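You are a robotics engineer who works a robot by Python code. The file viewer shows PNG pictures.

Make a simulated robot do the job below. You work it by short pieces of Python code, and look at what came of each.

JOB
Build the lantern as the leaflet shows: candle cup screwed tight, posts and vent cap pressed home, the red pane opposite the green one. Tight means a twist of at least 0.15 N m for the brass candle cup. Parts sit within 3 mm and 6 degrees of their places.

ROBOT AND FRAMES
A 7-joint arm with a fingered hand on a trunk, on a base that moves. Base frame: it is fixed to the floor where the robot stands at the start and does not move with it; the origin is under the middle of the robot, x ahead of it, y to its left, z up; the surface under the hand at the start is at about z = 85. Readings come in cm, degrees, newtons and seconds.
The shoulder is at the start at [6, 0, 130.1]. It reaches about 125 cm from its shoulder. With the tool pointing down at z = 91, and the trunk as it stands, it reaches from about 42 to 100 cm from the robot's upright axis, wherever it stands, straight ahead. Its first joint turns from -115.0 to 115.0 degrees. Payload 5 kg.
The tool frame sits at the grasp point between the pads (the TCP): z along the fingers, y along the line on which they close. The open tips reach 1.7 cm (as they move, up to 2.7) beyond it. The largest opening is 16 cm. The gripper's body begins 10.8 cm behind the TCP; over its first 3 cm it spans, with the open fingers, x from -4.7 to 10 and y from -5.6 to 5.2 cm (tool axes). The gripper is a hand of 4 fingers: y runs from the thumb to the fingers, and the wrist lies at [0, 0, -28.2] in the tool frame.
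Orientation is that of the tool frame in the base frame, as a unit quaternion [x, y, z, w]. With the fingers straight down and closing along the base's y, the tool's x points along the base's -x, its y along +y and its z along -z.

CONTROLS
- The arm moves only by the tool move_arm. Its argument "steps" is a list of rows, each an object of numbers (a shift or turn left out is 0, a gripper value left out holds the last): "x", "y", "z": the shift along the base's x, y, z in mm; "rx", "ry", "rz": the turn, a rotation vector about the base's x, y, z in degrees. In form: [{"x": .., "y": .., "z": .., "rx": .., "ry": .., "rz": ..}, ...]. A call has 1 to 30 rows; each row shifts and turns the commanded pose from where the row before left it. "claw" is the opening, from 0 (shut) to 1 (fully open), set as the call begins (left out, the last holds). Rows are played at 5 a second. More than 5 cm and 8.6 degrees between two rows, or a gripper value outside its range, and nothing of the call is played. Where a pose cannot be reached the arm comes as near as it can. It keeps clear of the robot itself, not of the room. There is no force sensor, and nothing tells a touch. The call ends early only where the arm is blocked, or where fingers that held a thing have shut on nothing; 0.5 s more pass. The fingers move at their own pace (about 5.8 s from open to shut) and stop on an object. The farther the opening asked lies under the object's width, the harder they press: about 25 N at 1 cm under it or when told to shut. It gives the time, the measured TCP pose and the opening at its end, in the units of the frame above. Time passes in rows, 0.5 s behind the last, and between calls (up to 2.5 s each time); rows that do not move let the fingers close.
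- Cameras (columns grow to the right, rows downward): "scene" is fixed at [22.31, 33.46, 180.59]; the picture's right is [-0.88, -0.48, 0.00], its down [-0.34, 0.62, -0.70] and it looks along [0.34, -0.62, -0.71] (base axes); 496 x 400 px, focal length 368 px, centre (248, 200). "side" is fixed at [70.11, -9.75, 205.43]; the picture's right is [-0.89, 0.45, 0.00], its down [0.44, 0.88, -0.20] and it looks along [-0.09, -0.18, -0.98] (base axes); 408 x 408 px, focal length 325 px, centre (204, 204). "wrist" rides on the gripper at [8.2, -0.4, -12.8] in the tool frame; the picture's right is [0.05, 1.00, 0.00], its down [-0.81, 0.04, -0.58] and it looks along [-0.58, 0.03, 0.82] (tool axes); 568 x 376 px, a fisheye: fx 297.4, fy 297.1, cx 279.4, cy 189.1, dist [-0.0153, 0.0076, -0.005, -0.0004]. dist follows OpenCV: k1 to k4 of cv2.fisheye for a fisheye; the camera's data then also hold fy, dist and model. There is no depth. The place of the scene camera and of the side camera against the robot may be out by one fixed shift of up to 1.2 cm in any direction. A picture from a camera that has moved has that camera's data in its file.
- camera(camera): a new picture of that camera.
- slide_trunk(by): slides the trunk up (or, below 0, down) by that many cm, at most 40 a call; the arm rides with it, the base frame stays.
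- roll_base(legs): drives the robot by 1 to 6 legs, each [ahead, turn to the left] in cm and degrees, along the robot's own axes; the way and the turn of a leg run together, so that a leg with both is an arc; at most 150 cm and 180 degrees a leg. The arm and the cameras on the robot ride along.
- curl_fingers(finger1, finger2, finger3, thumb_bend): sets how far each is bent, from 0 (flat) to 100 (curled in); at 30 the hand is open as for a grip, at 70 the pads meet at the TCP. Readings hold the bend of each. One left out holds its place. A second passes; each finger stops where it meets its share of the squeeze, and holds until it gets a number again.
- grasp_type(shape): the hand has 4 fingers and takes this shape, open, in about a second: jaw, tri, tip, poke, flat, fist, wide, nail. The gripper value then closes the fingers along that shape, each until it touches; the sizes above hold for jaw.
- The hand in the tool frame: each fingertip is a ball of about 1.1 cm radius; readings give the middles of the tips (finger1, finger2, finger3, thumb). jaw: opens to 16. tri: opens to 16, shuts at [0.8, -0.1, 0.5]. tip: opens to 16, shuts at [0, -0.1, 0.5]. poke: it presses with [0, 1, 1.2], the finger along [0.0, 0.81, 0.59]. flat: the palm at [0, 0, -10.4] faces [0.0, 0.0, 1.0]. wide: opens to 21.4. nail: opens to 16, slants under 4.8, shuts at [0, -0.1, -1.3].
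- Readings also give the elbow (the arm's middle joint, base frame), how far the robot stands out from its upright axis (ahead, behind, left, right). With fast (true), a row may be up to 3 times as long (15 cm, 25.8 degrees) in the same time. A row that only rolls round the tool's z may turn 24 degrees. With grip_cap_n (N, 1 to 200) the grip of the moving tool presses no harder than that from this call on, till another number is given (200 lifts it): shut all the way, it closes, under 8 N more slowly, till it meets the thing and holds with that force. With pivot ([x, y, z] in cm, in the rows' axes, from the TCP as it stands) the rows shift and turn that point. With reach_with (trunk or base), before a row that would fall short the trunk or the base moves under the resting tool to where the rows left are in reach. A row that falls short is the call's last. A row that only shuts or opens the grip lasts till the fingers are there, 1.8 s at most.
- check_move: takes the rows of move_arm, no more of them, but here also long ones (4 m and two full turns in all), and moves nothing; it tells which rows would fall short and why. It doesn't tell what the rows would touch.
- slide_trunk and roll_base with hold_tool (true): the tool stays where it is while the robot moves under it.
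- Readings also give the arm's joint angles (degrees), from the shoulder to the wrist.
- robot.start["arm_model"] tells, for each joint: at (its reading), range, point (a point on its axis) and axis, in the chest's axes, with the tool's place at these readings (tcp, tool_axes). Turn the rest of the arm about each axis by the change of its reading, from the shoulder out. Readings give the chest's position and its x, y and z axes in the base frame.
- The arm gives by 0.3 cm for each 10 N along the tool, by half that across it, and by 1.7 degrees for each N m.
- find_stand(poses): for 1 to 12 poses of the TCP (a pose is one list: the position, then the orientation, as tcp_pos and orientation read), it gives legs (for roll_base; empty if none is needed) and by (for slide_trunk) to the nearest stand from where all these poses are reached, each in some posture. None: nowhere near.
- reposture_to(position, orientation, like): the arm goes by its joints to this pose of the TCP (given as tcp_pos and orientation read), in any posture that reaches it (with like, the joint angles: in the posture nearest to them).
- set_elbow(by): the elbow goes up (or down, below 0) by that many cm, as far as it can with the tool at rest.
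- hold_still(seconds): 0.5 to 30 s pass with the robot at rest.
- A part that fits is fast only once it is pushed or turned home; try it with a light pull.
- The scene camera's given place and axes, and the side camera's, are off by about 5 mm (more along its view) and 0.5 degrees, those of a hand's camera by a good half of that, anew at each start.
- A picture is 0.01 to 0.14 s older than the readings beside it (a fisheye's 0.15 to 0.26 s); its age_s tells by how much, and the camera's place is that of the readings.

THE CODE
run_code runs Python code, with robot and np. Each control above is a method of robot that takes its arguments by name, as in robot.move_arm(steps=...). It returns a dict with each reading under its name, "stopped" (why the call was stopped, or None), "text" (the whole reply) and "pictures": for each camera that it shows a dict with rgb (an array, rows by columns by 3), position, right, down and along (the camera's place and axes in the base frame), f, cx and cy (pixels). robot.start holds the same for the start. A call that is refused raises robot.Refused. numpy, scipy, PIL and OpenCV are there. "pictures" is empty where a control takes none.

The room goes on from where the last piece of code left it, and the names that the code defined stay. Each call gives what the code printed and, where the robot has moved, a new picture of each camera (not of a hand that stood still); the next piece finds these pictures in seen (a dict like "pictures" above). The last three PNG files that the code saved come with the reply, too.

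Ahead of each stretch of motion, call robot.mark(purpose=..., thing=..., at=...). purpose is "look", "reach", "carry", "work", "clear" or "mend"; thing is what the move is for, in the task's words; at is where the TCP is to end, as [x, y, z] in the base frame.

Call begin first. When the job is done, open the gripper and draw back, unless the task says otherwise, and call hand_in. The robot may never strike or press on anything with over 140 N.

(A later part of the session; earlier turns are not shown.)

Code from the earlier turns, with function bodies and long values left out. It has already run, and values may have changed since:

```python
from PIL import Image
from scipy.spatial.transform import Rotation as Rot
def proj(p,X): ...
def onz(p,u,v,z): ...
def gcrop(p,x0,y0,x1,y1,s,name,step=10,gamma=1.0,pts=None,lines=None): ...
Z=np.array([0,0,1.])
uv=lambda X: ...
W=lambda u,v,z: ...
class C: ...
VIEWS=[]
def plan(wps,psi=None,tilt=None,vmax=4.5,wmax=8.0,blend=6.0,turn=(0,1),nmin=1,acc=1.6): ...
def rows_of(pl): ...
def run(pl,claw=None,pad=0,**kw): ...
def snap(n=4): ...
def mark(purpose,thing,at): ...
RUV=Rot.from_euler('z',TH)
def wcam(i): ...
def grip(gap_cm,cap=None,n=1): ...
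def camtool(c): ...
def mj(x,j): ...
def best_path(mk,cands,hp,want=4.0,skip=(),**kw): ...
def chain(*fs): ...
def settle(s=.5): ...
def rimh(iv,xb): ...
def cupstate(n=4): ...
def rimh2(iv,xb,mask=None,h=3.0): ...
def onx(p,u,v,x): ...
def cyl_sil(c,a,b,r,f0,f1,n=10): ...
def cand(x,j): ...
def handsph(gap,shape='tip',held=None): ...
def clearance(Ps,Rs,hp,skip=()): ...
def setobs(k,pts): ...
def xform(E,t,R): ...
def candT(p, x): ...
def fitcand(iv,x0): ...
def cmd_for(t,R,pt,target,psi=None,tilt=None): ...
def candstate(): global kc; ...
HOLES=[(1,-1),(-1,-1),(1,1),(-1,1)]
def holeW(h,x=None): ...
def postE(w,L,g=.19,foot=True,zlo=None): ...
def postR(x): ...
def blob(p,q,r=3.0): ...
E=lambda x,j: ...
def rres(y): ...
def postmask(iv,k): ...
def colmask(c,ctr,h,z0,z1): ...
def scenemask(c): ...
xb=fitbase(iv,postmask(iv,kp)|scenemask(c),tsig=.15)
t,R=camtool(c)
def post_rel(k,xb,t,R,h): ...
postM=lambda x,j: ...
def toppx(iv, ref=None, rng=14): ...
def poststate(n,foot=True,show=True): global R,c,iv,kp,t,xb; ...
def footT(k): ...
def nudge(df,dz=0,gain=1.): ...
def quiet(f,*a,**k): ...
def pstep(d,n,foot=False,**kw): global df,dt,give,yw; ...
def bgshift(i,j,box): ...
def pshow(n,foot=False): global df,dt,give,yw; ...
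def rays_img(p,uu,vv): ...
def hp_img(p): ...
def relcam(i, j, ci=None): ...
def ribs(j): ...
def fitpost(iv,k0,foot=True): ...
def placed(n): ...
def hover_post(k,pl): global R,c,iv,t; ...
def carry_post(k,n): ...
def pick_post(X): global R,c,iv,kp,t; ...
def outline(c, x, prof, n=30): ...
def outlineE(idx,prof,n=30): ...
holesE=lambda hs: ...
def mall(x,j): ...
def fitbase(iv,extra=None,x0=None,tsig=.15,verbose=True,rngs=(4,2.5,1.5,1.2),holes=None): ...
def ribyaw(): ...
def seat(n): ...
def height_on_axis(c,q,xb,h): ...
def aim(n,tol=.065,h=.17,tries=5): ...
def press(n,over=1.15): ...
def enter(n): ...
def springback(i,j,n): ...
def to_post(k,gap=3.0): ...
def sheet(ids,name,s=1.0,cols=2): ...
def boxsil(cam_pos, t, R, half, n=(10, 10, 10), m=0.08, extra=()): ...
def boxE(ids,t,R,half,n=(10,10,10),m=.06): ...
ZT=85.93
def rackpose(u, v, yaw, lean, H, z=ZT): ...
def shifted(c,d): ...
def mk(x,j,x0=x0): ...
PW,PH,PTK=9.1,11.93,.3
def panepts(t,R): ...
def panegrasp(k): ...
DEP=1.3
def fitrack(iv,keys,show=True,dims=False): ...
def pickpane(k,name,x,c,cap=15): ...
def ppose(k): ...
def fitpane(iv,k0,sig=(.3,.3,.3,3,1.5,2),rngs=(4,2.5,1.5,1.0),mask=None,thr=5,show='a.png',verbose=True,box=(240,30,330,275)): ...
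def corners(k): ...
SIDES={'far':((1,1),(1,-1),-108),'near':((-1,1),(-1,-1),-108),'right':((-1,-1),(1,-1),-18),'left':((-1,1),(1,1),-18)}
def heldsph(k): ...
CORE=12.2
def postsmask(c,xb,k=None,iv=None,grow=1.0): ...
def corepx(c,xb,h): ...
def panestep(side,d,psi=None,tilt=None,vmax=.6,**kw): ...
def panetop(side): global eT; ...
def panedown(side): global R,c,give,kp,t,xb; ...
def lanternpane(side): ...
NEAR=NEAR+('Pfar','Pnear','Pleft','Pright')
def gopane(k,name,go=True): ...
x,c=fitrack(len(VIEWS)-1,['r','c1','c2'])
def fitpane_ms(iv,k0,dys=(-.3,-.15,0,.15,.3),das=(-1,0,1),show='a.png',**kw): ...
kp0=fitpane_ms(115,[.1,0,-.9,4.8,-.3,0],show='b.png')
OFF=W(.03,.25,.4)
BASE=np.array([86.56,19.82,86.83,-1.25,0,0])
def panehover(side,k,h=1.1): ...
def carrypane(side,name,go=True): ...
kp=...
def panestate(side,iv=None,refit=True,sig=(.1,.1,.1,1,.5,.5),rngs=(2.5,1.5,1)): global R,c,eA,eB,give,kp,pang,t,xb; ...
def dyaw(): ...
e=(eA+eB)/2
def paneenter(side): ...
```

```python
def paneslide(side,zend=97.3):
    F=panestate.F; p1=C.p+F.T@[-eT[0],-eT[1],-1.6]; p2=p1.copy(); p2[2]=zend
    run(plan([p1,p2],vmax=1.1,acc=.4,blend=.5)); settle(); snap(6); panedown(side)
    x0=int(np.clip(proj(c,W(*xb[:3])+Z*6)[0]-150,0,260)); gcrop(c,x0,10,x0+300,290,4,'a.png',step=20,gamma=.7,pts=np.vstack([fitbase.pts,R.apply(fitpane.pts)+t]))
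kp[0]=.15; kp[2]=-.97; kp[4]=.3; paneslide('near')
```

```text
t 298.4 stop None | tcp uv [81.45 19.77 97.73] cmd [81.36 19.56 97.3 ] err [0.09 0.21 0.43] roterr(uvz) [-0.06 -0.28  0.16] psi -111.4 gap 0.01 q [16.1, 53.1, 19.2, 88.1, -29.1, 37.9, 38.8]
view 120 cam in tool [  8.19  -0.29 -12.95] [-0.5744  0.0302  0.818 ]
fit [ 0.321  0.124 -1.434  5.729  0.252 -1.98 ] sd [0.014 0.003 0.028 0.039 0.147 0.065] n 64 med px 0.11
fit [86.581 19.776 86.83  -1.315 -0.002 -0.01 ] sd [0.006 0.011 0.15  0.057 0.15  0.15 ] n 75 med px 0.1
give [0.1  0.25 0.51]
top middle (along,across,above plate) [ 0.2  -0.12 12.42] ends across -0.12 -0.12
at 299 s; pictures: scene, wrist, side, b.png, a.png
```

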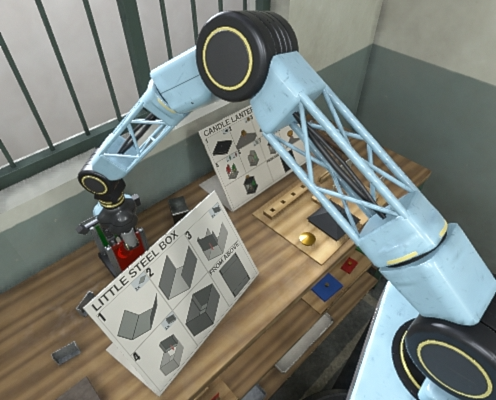

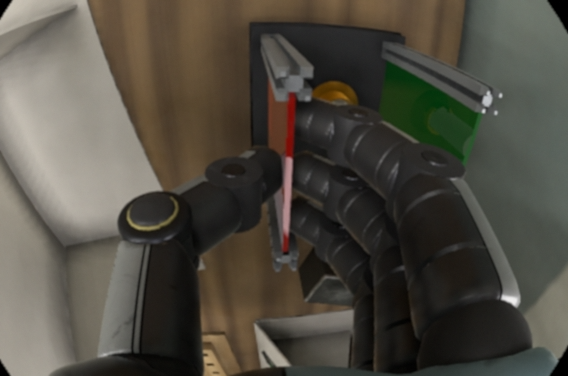

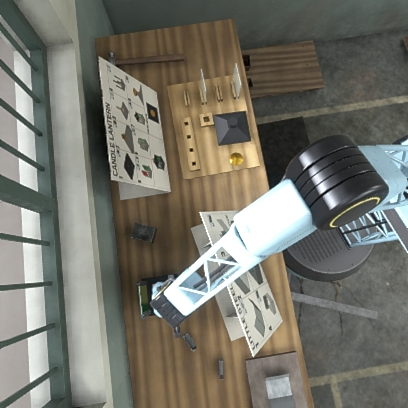

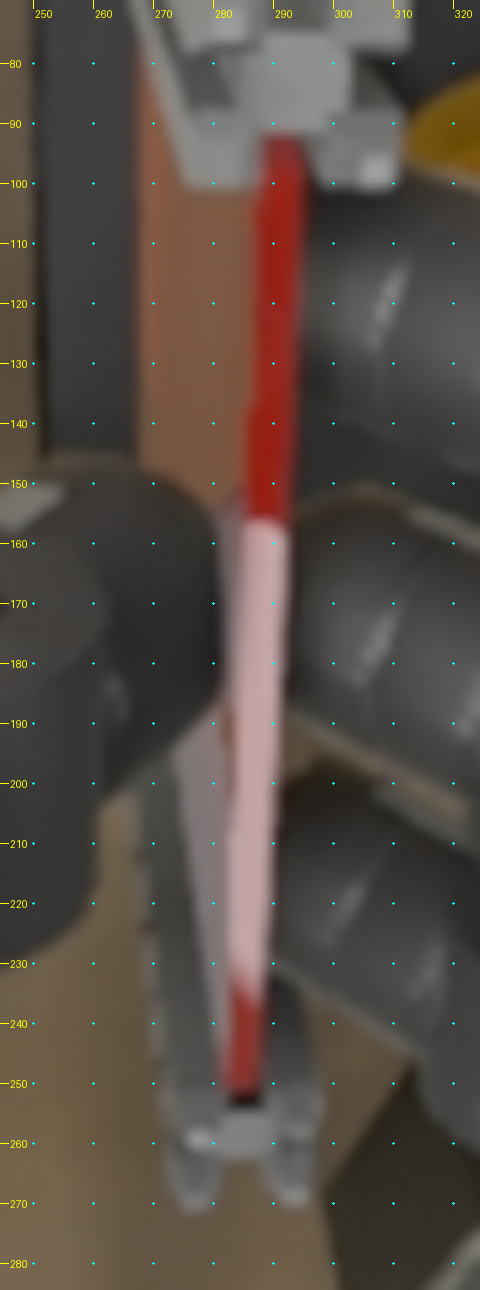

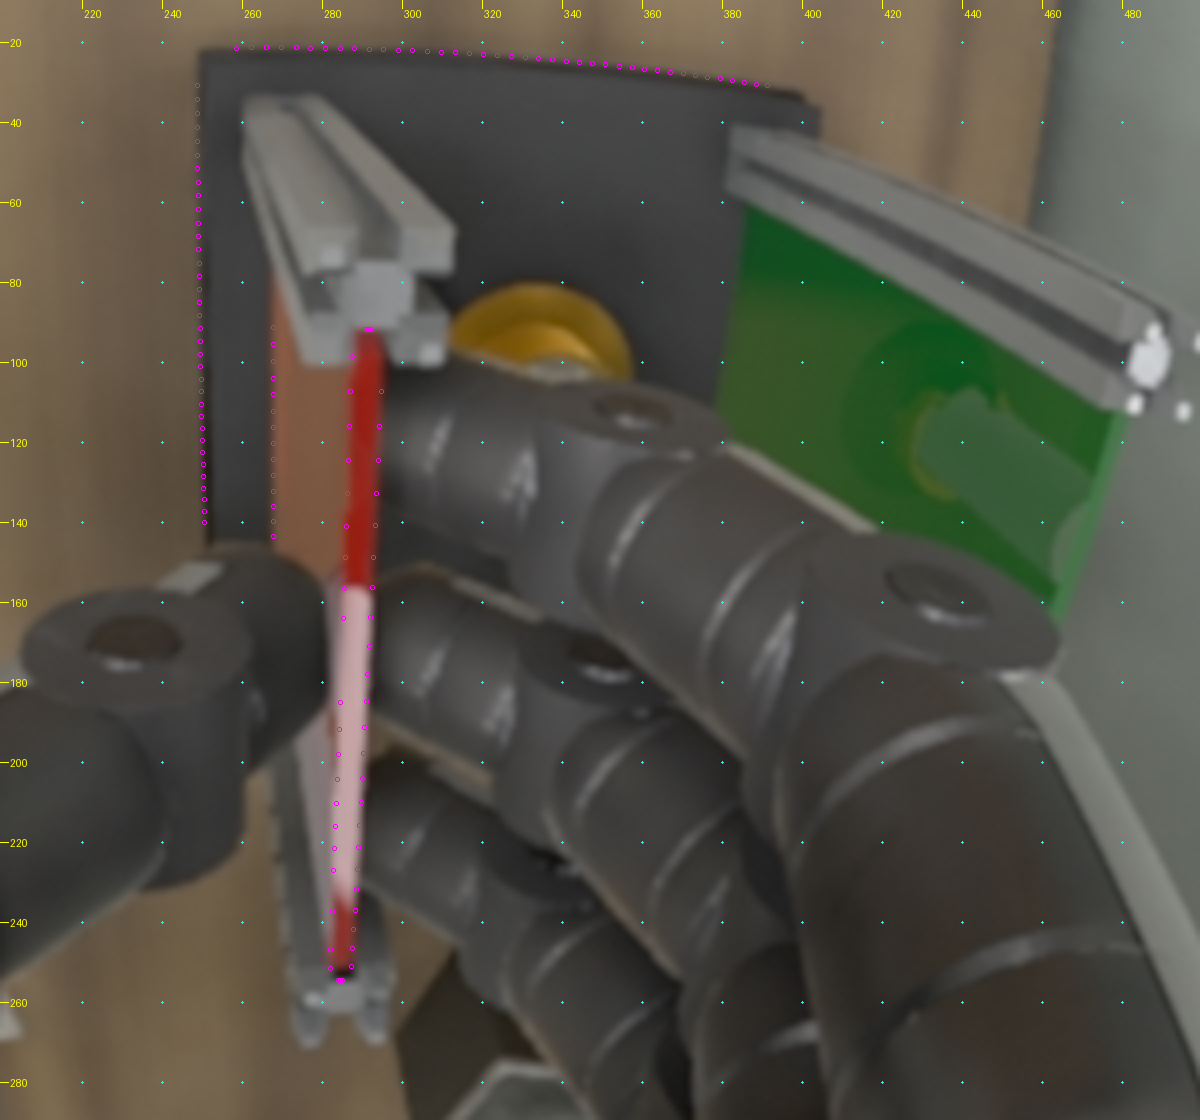

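```python
mark('clear','red pane',C.p+Z*6); quiet(grip,2.4); settle(); snap(6); kp[0]=.1; kp[2]=-1.0
iv=len(VIEWS)-1; c=wcam(iv); xb=fitbase(iv,extra=postsmask(c,BASE,kp,iv),holes=[])
A=gcrop(wcam(113),255,70,325,285,6,None,step=10,gamma=.7); B=gcrop(wcam(iv-1),255,70,325,285,6,None,step=10,gamma=.7); D=gcrop(c,255,70,325,285,6,None,step=10,gamma=.7)
S=Image.new('RGB',(A.width*3,A.height)); [S.paste(im,(A.width*i,0)) for i,im in enumerate((A,B,D))]; S.save('a.png')
```

```text
view 121 cam in tool [  8.11  -0.55 -13.01] [-0.5764  0.0289  0.8166]
fit [86.572 19.829 86.829 -1.284 -0.004 -0.025] sd [0.006 0.006 0.043 0.057 0.15  0.149] n 79 med px 0.1
at 301 s; pictures: scene, wrist, side, a.png
```

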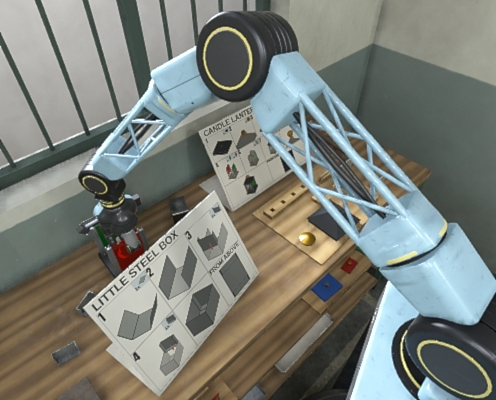

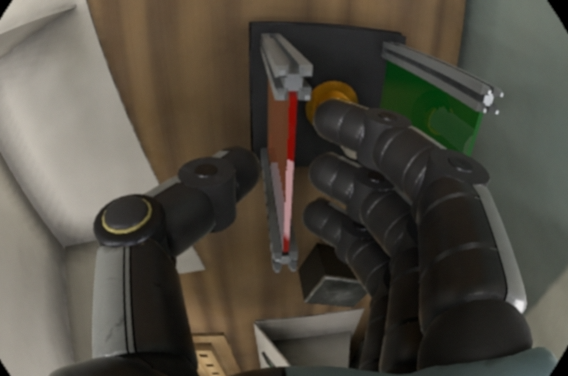

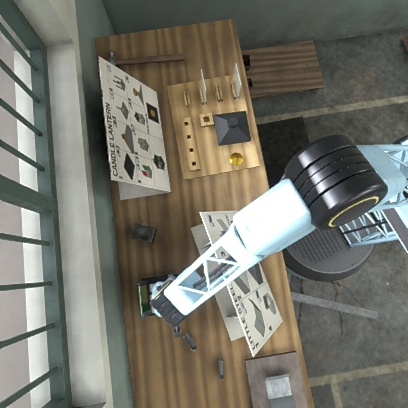

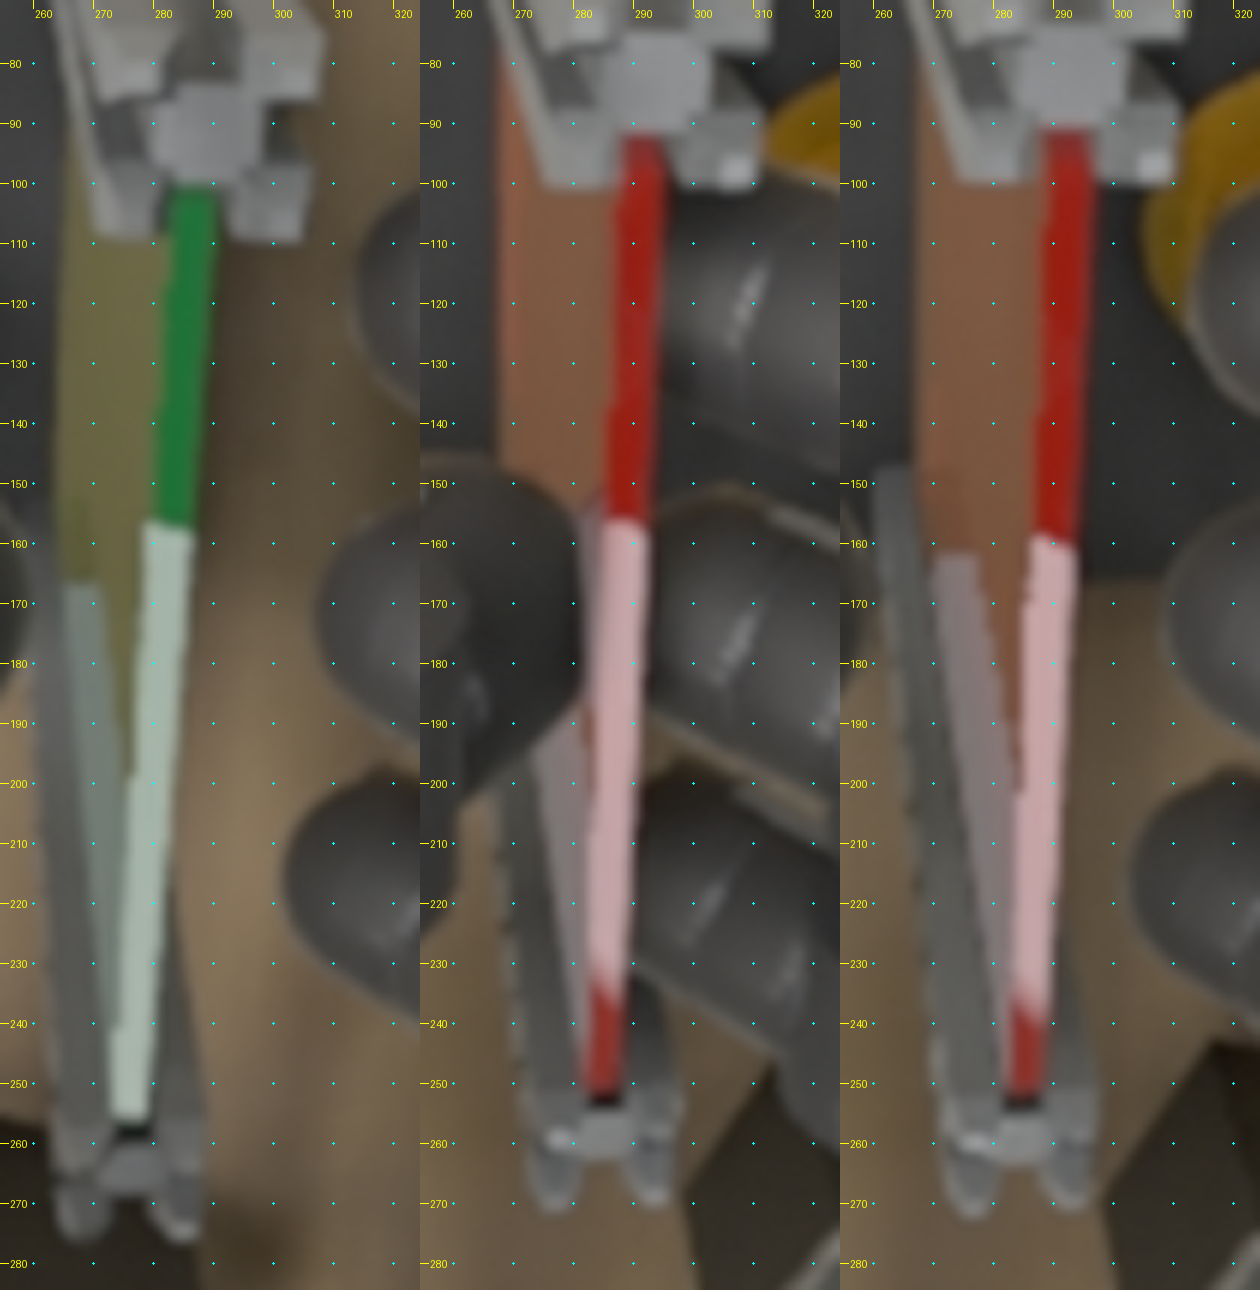

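```python
lanternpane('near'); PIN=np.array([0,-.05,.5]); TL=(-5.7,0,0)
gopane('c1','clear pane')
def rackshow(x,c): gcrop(c,200,20,380,230,5,'a.png',step=20,gamma=.8,pts=[ (lambda t,R:R.apply([0,a*PW/2,b*PH/2])+t)(*rackpose(*x[:4],PH,ZT+x[-4])) for a,b in((1,1),(1,-1),(-1,-1),(-1,1))])
x,c=fitrack(len(VIEWS)-1,['c1','c2']); rackshow(x,c)
```

```text
at grasp {'c1': 0.9}
via (80, -16, 106) rows 23 {'steel leaflet': 3.5, 'lantern leaflet': 6.3, 'wall': 12.0, 'window': 12.0, 'box': 12.0}
{'steel leaflet': 3.4, 'c1': 2.2, 'cupb': 2.0, 'L0': 5.3, 'L1': 0.6, 'L2': 5.1, 'L3': 1.1, 'Pfar': 5.8, 'Pnear': 0.9}
every row is in reach
fingertips at the last pose, as now be
numpy/_core/fromnumeric.py:3860: RuntimeWarning: Mean of empty slice.
  return _methods._mean(a, axis=axis, dtype=dtype,
numpy/_core/_methods.py:144: RuntimeWarning: invalid value encountered in scalar divide
  ret = ret.dtype.type(ret / rcount)
fit [ 60.09 -53.7    1.5   -1.7   47.05 -54.12   1.6   -1.85   0.     0.3    9.1   11.93] sd [0.5  0.5  1.   2.   0.5  0.5  1.   2.   0.1  0.01 0.01 0.01] n 0 med px nan
at 301 s; pictures: scene, wrist, side, a.png
```

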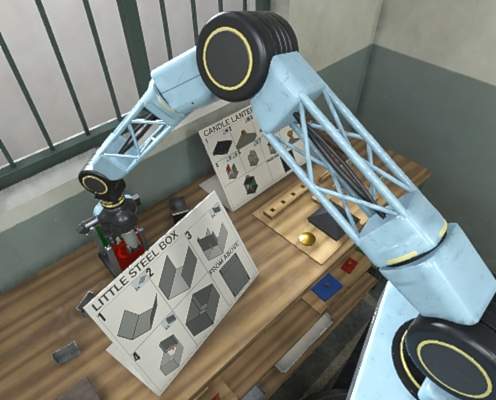

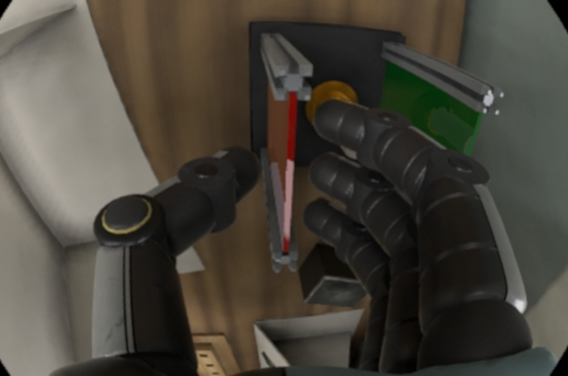

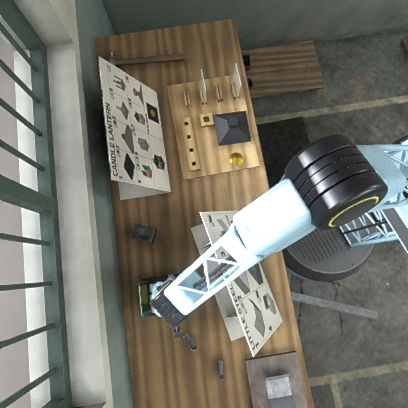

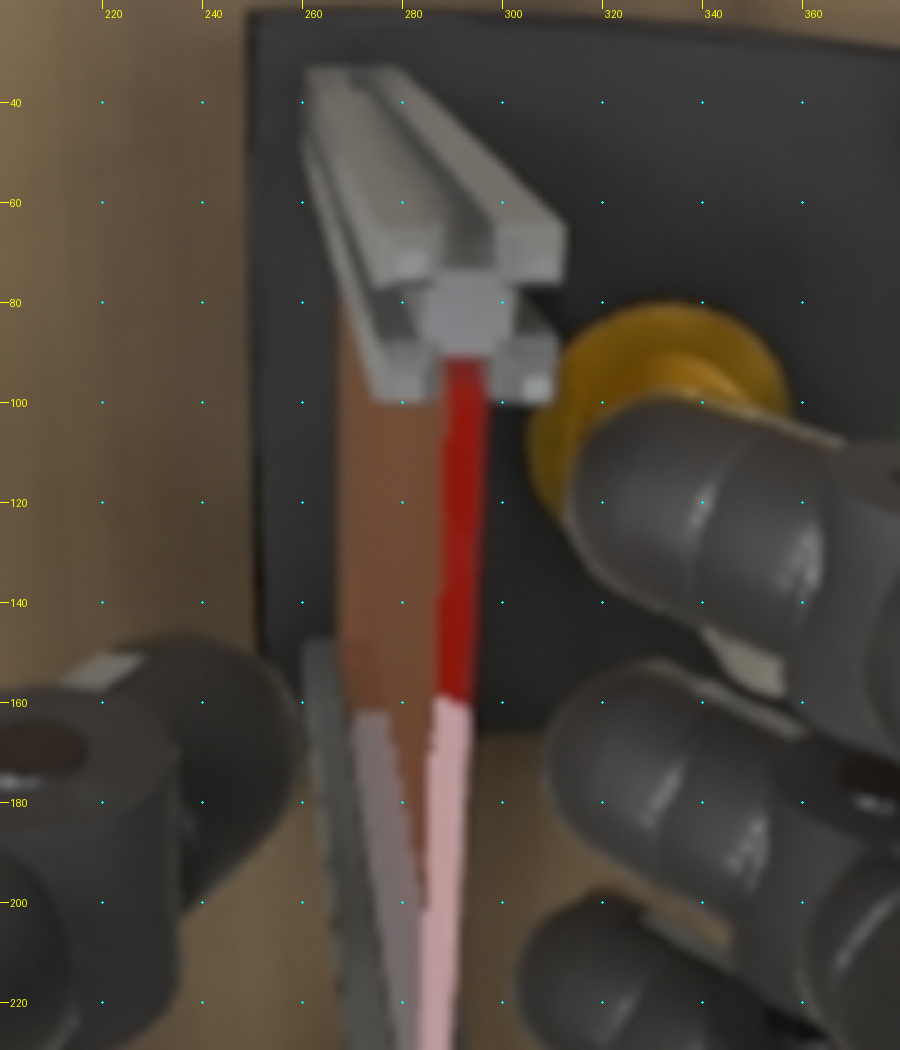

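```python
def gopane(k,name,go=True):
    g,psi=panegrasp(k); g=g+W(.15,0,0)
    pl,cl=best_path(lambda u,v,z:[C.p+Z*8,W(u,v,z),g+Z*8,g+Z*4.2],[(u,v,z) for u in(77,80,83) for v in(0,-6,-11,-16) for z in(106,109,112)],handsph(2.4,'jaw'),skip=NEAR+('wall',),psi=psi,tilt=TL,blend=[3.5,15,5],turn=(.1,.85))
    cl=clearance(pl['Ps']+OFF,pl['Rs'],handsph(2.4,'jaw')); print({a:b for a,b in cl.items() if b<6}); tx=robot.check_move(steps=rows_of(pl))['text']; print(tx[:22])
    assert min(cl.values())>.4 and tx.startswith('every row')
    if go: mark('reach',name,g); run(pl); settle(); snap()
gopane('c1','clear pane')
x,c=fitrack(len(VIEWS)-1,['c1','c2']); rackshow(x,c)
```

```text
via (83, -6, 106) rows 23 {'steel leaflet': 4.5, 'lantern leaflet': 6.1, 'window': 12.0, 'box': 12.0}
{'steel leaflet': 4.5, 'c1': 2.2, 'cupb': 2.0, 'L0': 5.3, 'L1': 0.6, 'L2': 5.1, 'L3': 1.1, 'Pfar': 5.8, 'Pnear': 0.9}
every row is in reach

t 305.9 stop None | tcp uv [ 60.19 -53.68 100.99] cmd [ 59.89 -53.96 100.86] err [0.3  0.28 0.13] roterr(uvz) [ 0.11 -0.1  -0.1 ] psi -106.5 gap 2.4 q [83.2, 51.8, 27.9, 88.4, -26.3, 41.9, -29.9]
view 122 cam in tool [  8.07  -0.57 -12.93] [-0.5787  0.0298  0.815 ]
fit [ 60.068 -53.642   1.62   -1.505  47.225 -54.031   1.369  -2.232   0.121   0.331   9.101  11.931] sd [0.019 0.041 0.083 0.079 0.032 0.017 0.111 0.231 0.05  0.006 0.01  0.01 ] n 112 med px 0.11
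at 306 s; pictures: scene, wrist, side, a.png
```

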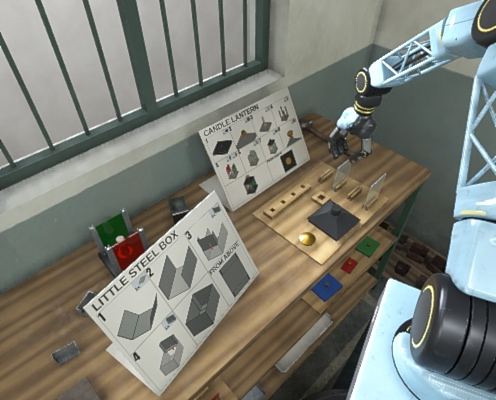

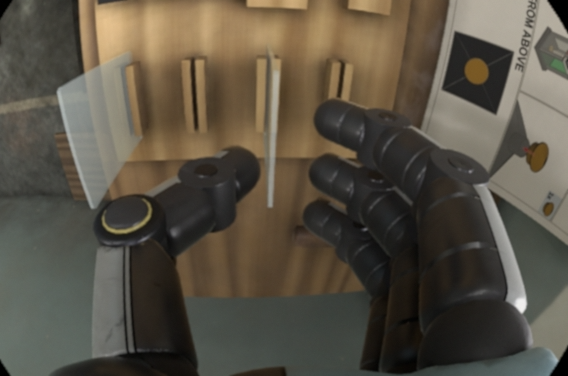

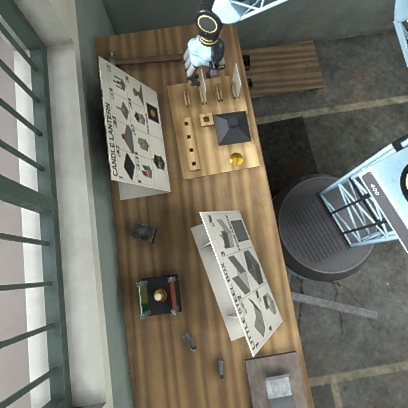

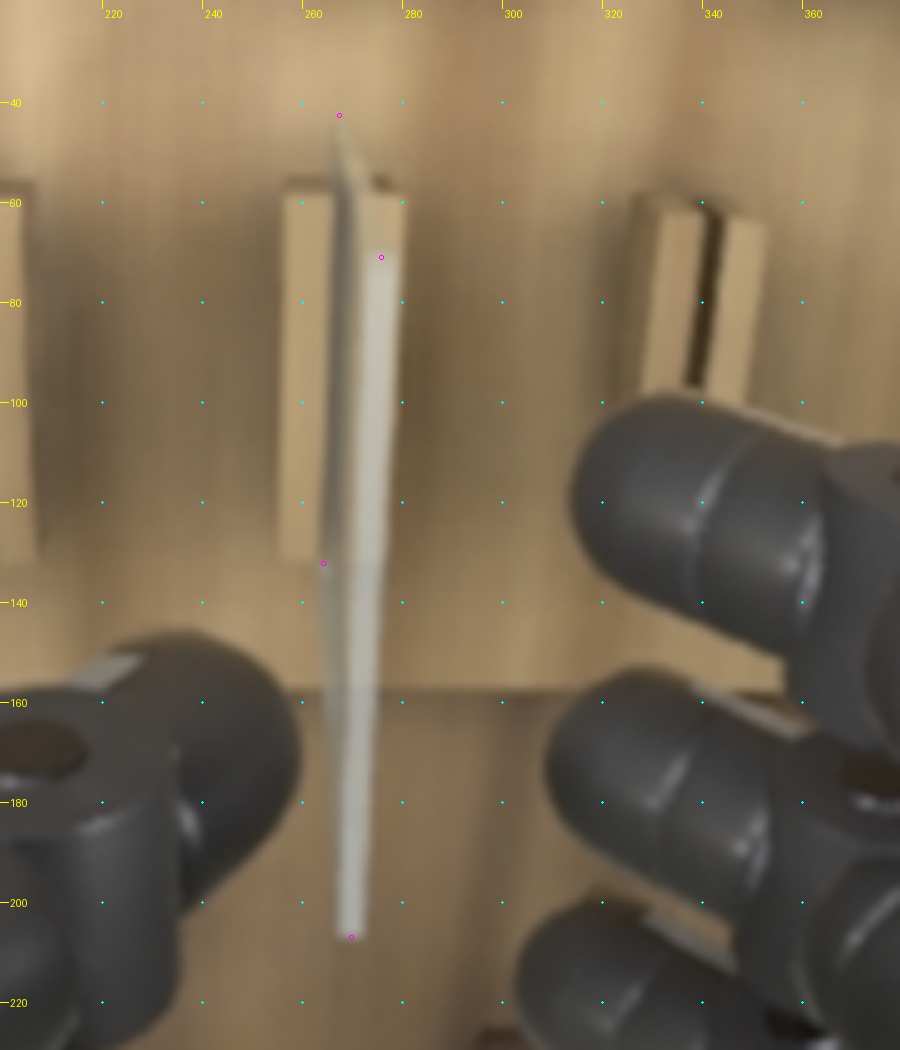

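```python
def takepane(k,name,side):
    global kp,kp0
    t,R=camtool(c); tp,Rp=rackpose(x[0],x[1],x[2],x[3]*.4,PH,ZT+.5*x[-4]); G=tp+Rp.apply([0,0,PH/2-DEP])
    g=cmd_for(t,R,PIN,G); print('move',uv(g-C.p)); mark('reach',name,g)
    run(plan([g],vmax=1.5,acc=1.0)); grip(0,cap=15); snap()
    kp0=fitpane_ms(len(VIEWS)-1,[0,0,-.9,5.3,0,0],show='b.png')
    assert abs(kp0[2]+.9)<.6 and np.abs(np.array(C.last['fingertips'])[:,1]).max()<1.7
    a,b,ps=SIDES[side]; mark('carry',name,(holeW(a)+holeW(b))/2+Z*10.8)
    run(plan([C.p+Z*4],vmax=1.5,acc=.8)); settle(); snap(6)
    kp=fitpane_ms(len(VIEWS)-1,kp0,dys=(-.1,0,.1)); setobs(k,None)
takepane('c1','clear pane','left')
```

```text
move [-0.16  0.11 -3.93]
t 307.5 stop None | tcp uv [ 59.98 -53.64  97.28] cmd [ 59.74 -53.85  96.93] err [0.24 0.21 0.35] roterr(uvz) [ 0.05 -0.19 -0.19] psi -106.5 gap 2.4 q [82.8, 54.6, 27.1, 88.5, -28.1, 39.2, -28.7]
t 309.9 stop None | tcp uv [ 59.99 -53.73  97.38] cmd [ 59.74 -53.85  96.93] err [0.25 0.12 0.45] roterr(uvz) [ 0.14 -0.26 -0.19] psi -106.5 gap 0.0 q [82.8, 54.6, 27.1, 88.5, -28.1, 39.2, -28.7]
bend [70.0, 70.0, 70.0, 70.0] tips [[3.07, 0.96, 0.67], [0.0, 0.95, 0.59], [-2.93, 0.97, 0.74], [0.03, -1.14, 0.4]]
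view 123 cam in tool [  8.18  -0.49 -12.81] [-0.5774  0.0306  0.816 ]
score 77
fit [-0.035  0.16  -0.513  5.247 -1.635 -0.204] sd [0.012 0.004 0.024 0.037 0.131 0.07 ] n 86 med px 0.27
t 311.4 stop None | tcp uv [ 59.86 -53.47 101.42] cmd [ 59.74 -53.85 100.93] err [0.12 0.38 0.49] roterr(uvz) [ 0.21 -0.17 -0.19] psi -106.5 gap 0.0 q [83.5, 51.4, 28.2, 89.0, -26.5, 41.8, -29.5]
view 124 cam in tool [  8.03  -0.33 -12.8 ] [-0.5775  0.0301  0.8158]
score 74
fit [ 0.119  0.135 -0.763  6.567 -0.329 -0.7  ] sd [0.012 0.004 0.025 0.04  0.147 0.068] n 88 med px 0.29
at 312 s; pictures: scene, wrist, side, b.png, a.png
```

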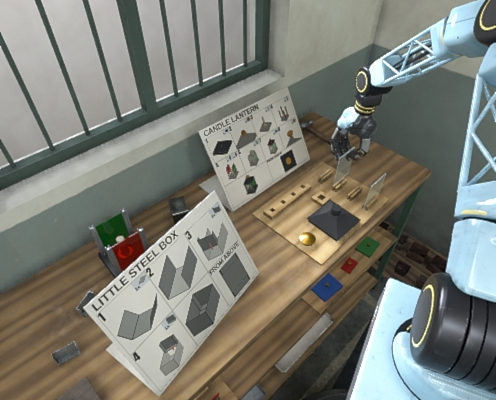

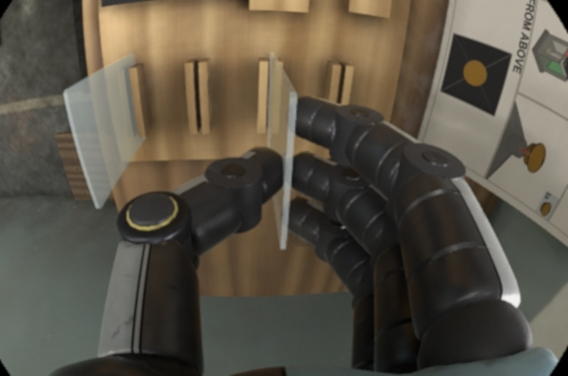

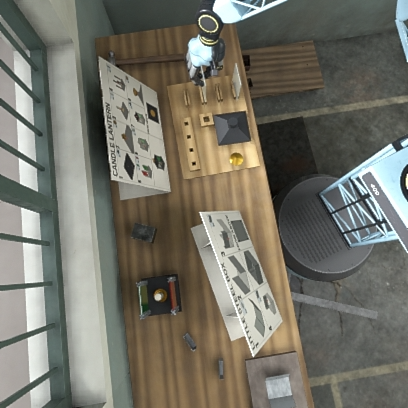

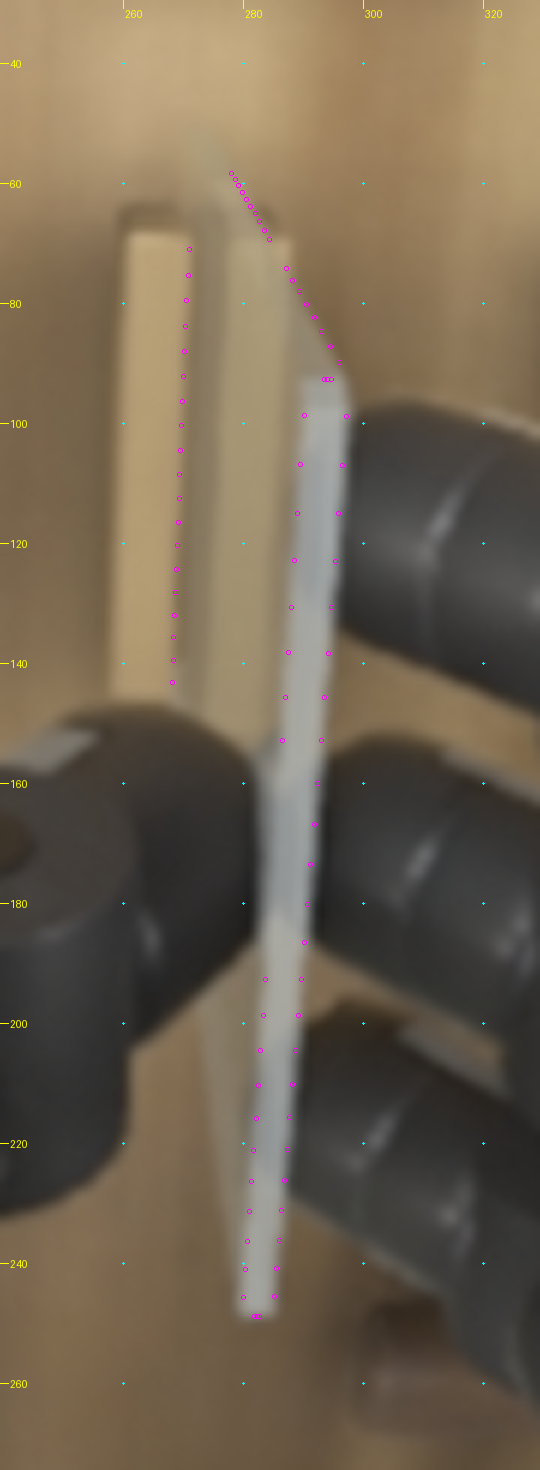

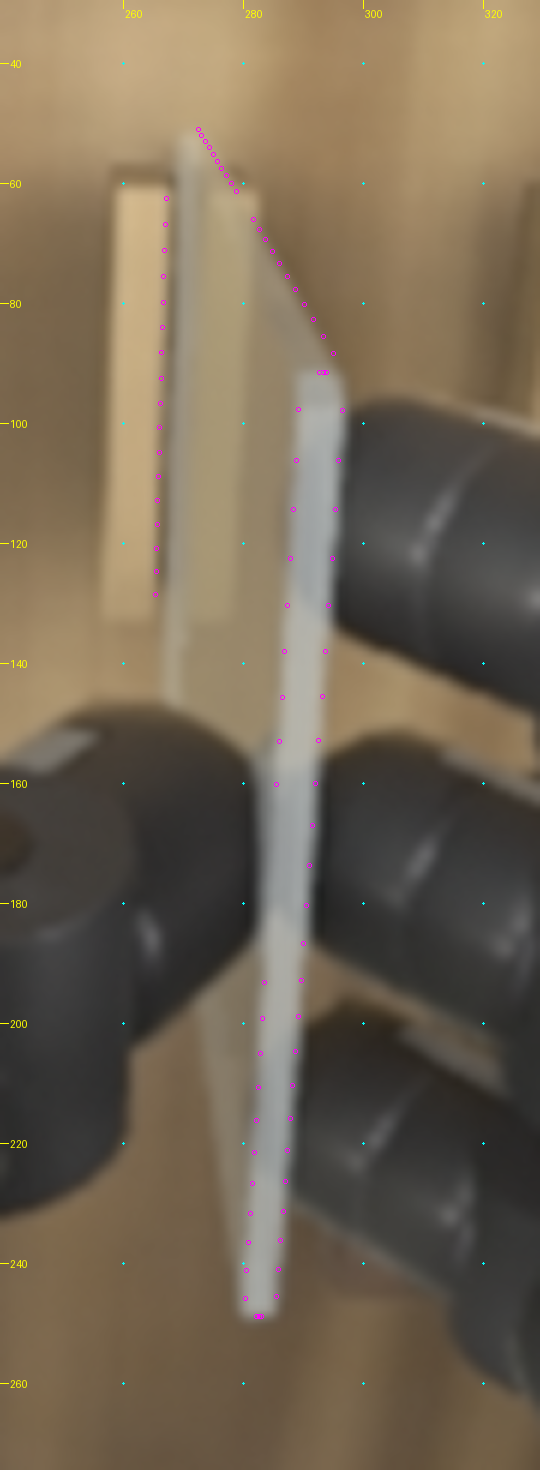

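```python
kp[3]=5.85; OFF=W(.08,.2,.38)
if carrypane('left','clear pane'): kp=fitpane_ms(len(VIEWS)-1,kp,dys=(0,),show=None); panestate('left')
```

```text
[ 86.65  24.56 111.29] -19.9500761896986 (np.float64(-5.85), np.float64(0.11433086289603091), 0)
via (5, 79, -6, 113) rows 24 {'steel leaflet': 5.4, 'lantern leaflet': 6.7, 'wall': 9.3, 'window': 12.0, 'box': 11.3, 'endpiece': 12.0, 'chimney': 8.9, 'c2': 11.4, 'roof': 6.5}
{'steel leaflet': 5.4, 'lantern leaflet': 6.9, 'roof': 5.6, 'cupb': 6.0, 'L0': 4.4, 'L1': 3.9, 'L2': 1.2, 'L3': 1.1, 'Pfar': 1.8, 'Pnear': 1.7}
every row is in reach

t 317.1 stop None | tcp uv [ 86.6   24.82 111.6 ] cmd [ 86.65  24.56 111.29] err [-0.05  0.26  0.31] roterr(uvz) [ 0.18  0.01 -0.01] psi -20.0 gap 0.0 q [27.9, 59.3, 48.4, 69.5, -38.6, 65.7, -51.2]
view 125 cam in tool [  8.14  -0.49 -12.97] [-0.5762  0.029   0.8169]
score 84
fit [ 0.063  0.097 -0.713  5.372  0.048 -2.089] sd [0.01  0.004 0.021 0.032 0.085 0.059] n 104 med px 0.3
fit [ 0.063  0.097 -0.715  5.371  0.051 -2.094] sd [0.01  0.004 0.021 0.032 0.085 0.059] n 104 med px 0.29
fit [86.71  19.894 86.788 -1.242  0.002  0.01 ] sd [0.009 0.024 0.093 0.104 0.15  0.149] n 61 med px 0.1
post (1, -1) [164.9 153. ] top off axis [ 0.02 -0.05]
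post (-1, -1) [152.4  50.1] top off axis [-0.02 -0.  ]
post (-1, 1) [270.5  43.5] top off axis [-0.08 -0.02]
corner by camera (along,across,above core) [ 0.18 -0.08  1.52] other [0.24 0.13 1.51] top leans [-0.08 -0.68] give [-0.17  0.1   0.47]
at 318 s; pictures: scene, wrist, side, a.png, b.png
```

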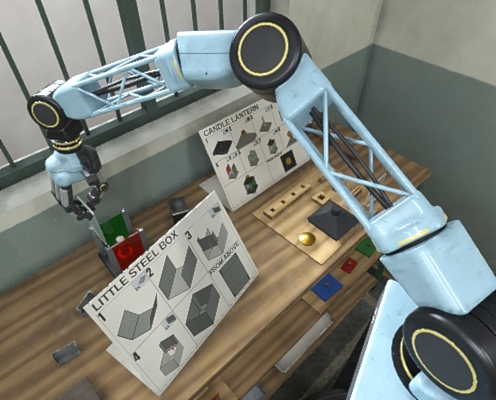

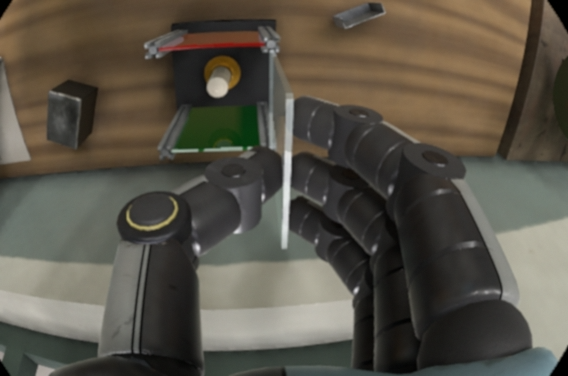

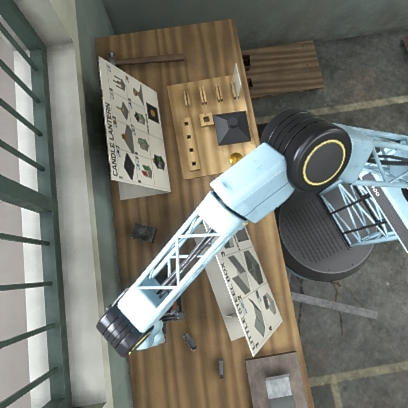

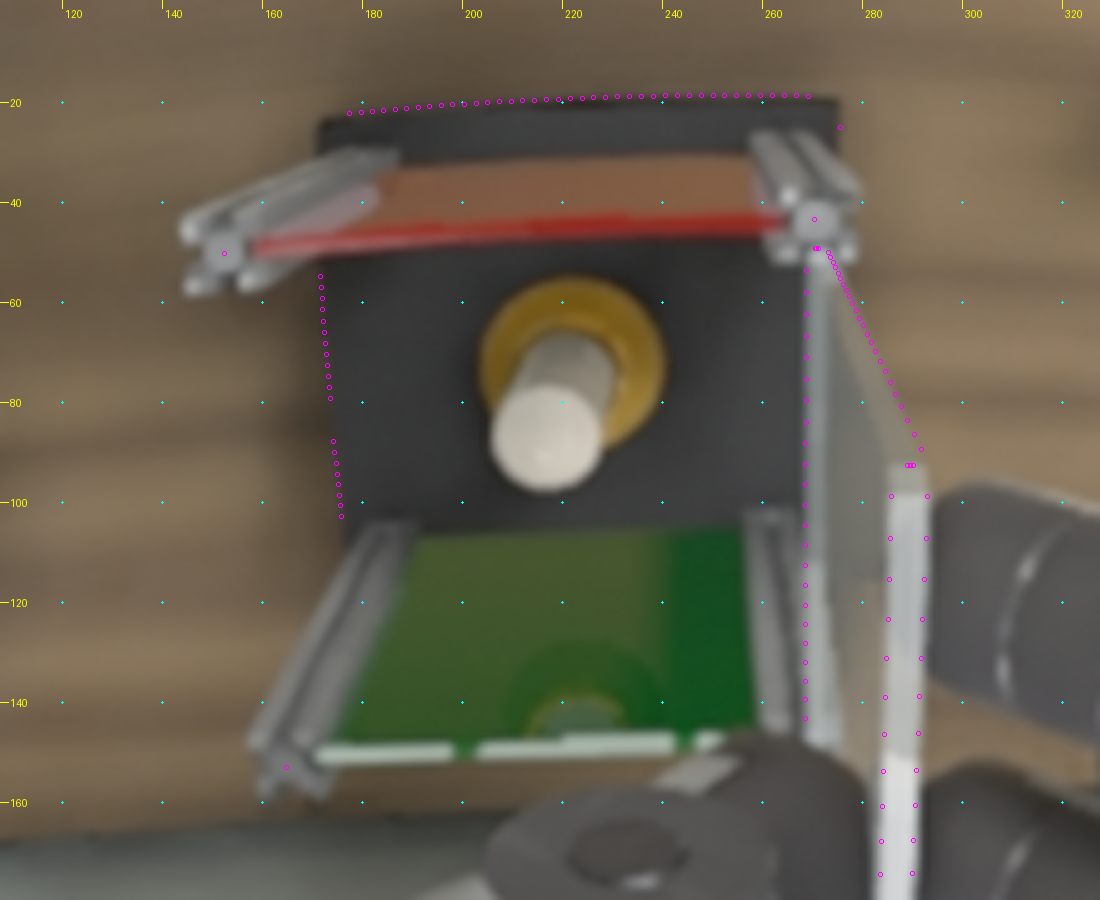

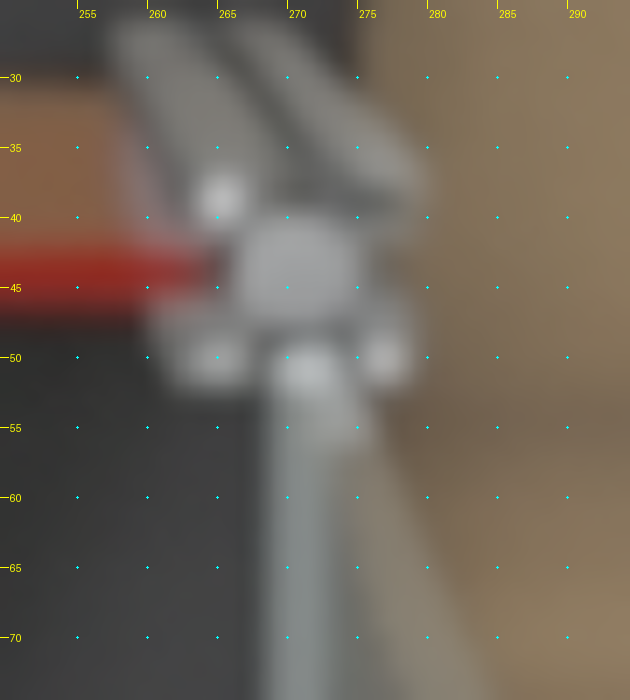

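```python
e=(eA+eB)/2; panestep('left',[-.17,-e[1],.5-e[2]],psi=C.psi+dyaw())
```

```text
cmd [ 86.82  24.53 110.27] read give [-0.05  0.17  0.32]
fit [ 0.071  0.095 -0.734  5.34   0.175 -2.105] sd [0.011 0.004 0.021 0.033 0.091 0.06 ] n 104 med px 0.3
fit [86.556 19.861 86.903 -1.193 -0.005 -0.026] sd [0.008 0.024 0.091 0.098 0.15  0.149] n 63 med px 0.1
post (1, -1) [163.  156.6] top off axis [-0.08 -0.02]
post (-1, -1) [147.8  50.6] top off axis [-0.04  0.06]
post (-1, 1) [270.7  42.1] top off axis [-0.02 -0.01]
corner by camera (along,across,above core) [-0.05 -0.01  0.42] other [-0.08  0.01  0.36] top leans [-0.37 -0.77] give [0.01 0.11 0.34]
at 319 s; pictures: scene, wrist, side, a.png, b.png
```

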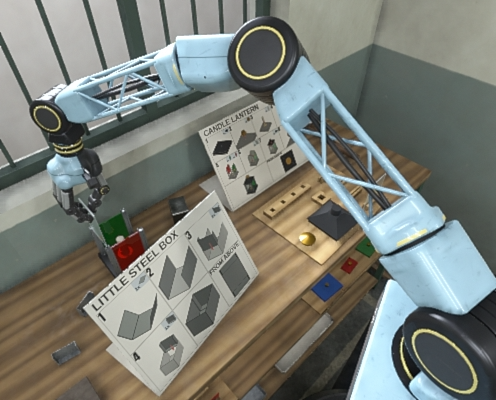

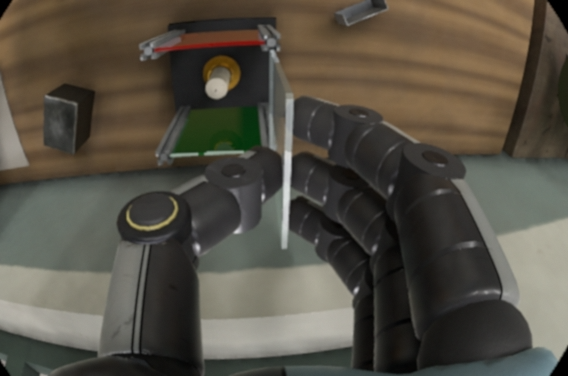

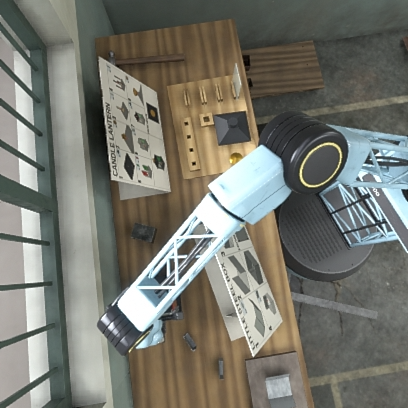

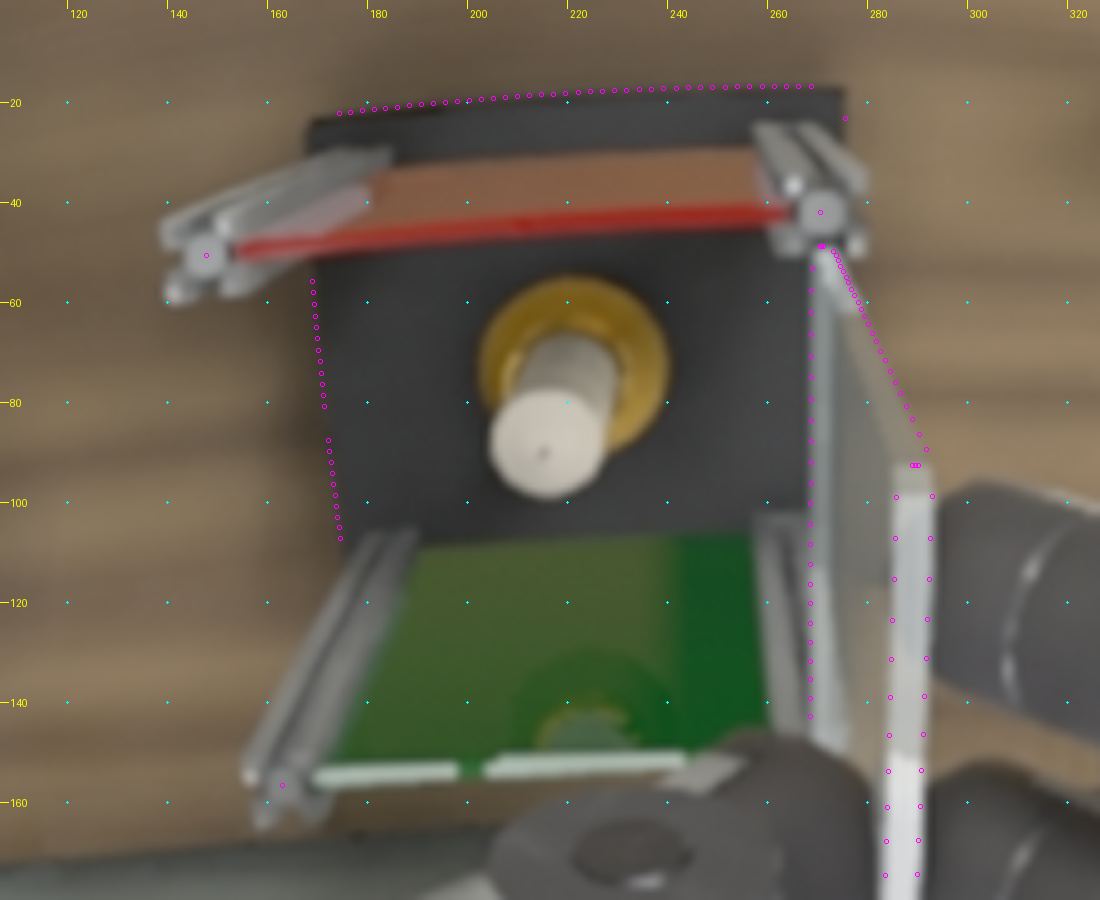

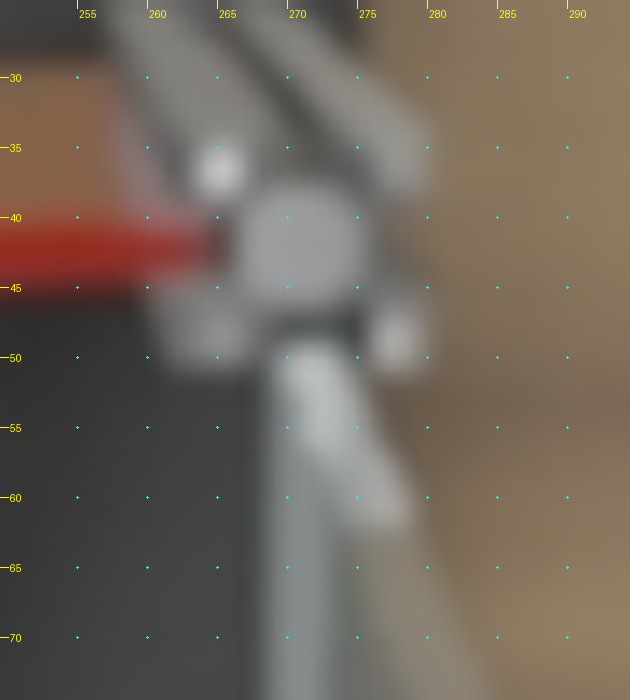

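```python
kpre=kp.copy(); paneenter('left')
```

```text
cmd [ 86.76  24.53 109.16] read give [-0.01  0.28  0.34]
fit [ 0.055  0.115 -0.7    6.14  -0.002 -2.031] sd [0.012 0.004 0.023 0.033 0.123 0.066] n 104 med px 0.31
fit [86.591 19.801 86.766 -1.387  0.006  0.031] sd [0.008 0.024 0.087 0.097 0.15  0.148] n 61 med px 0.1
post (-1, -1) [141.5  53.7] top off axis [-0.01  0.  ]
post (-1, 1) [269.7  43.6] top off axis [-0.08  0.01]
corner by camera (along,across,above core) [-0.11  0.01 -0.64] other [-0.07  0.06 -0.66] top leans [-0.13  0.04] give [0.03 0.29 0.44]
top middle (along,across,above plate) [-0.04  0.05 23.48] ends across 0.02 0.07
at 322 s; pictures: scene, wrist, side, a.png, b.png
```

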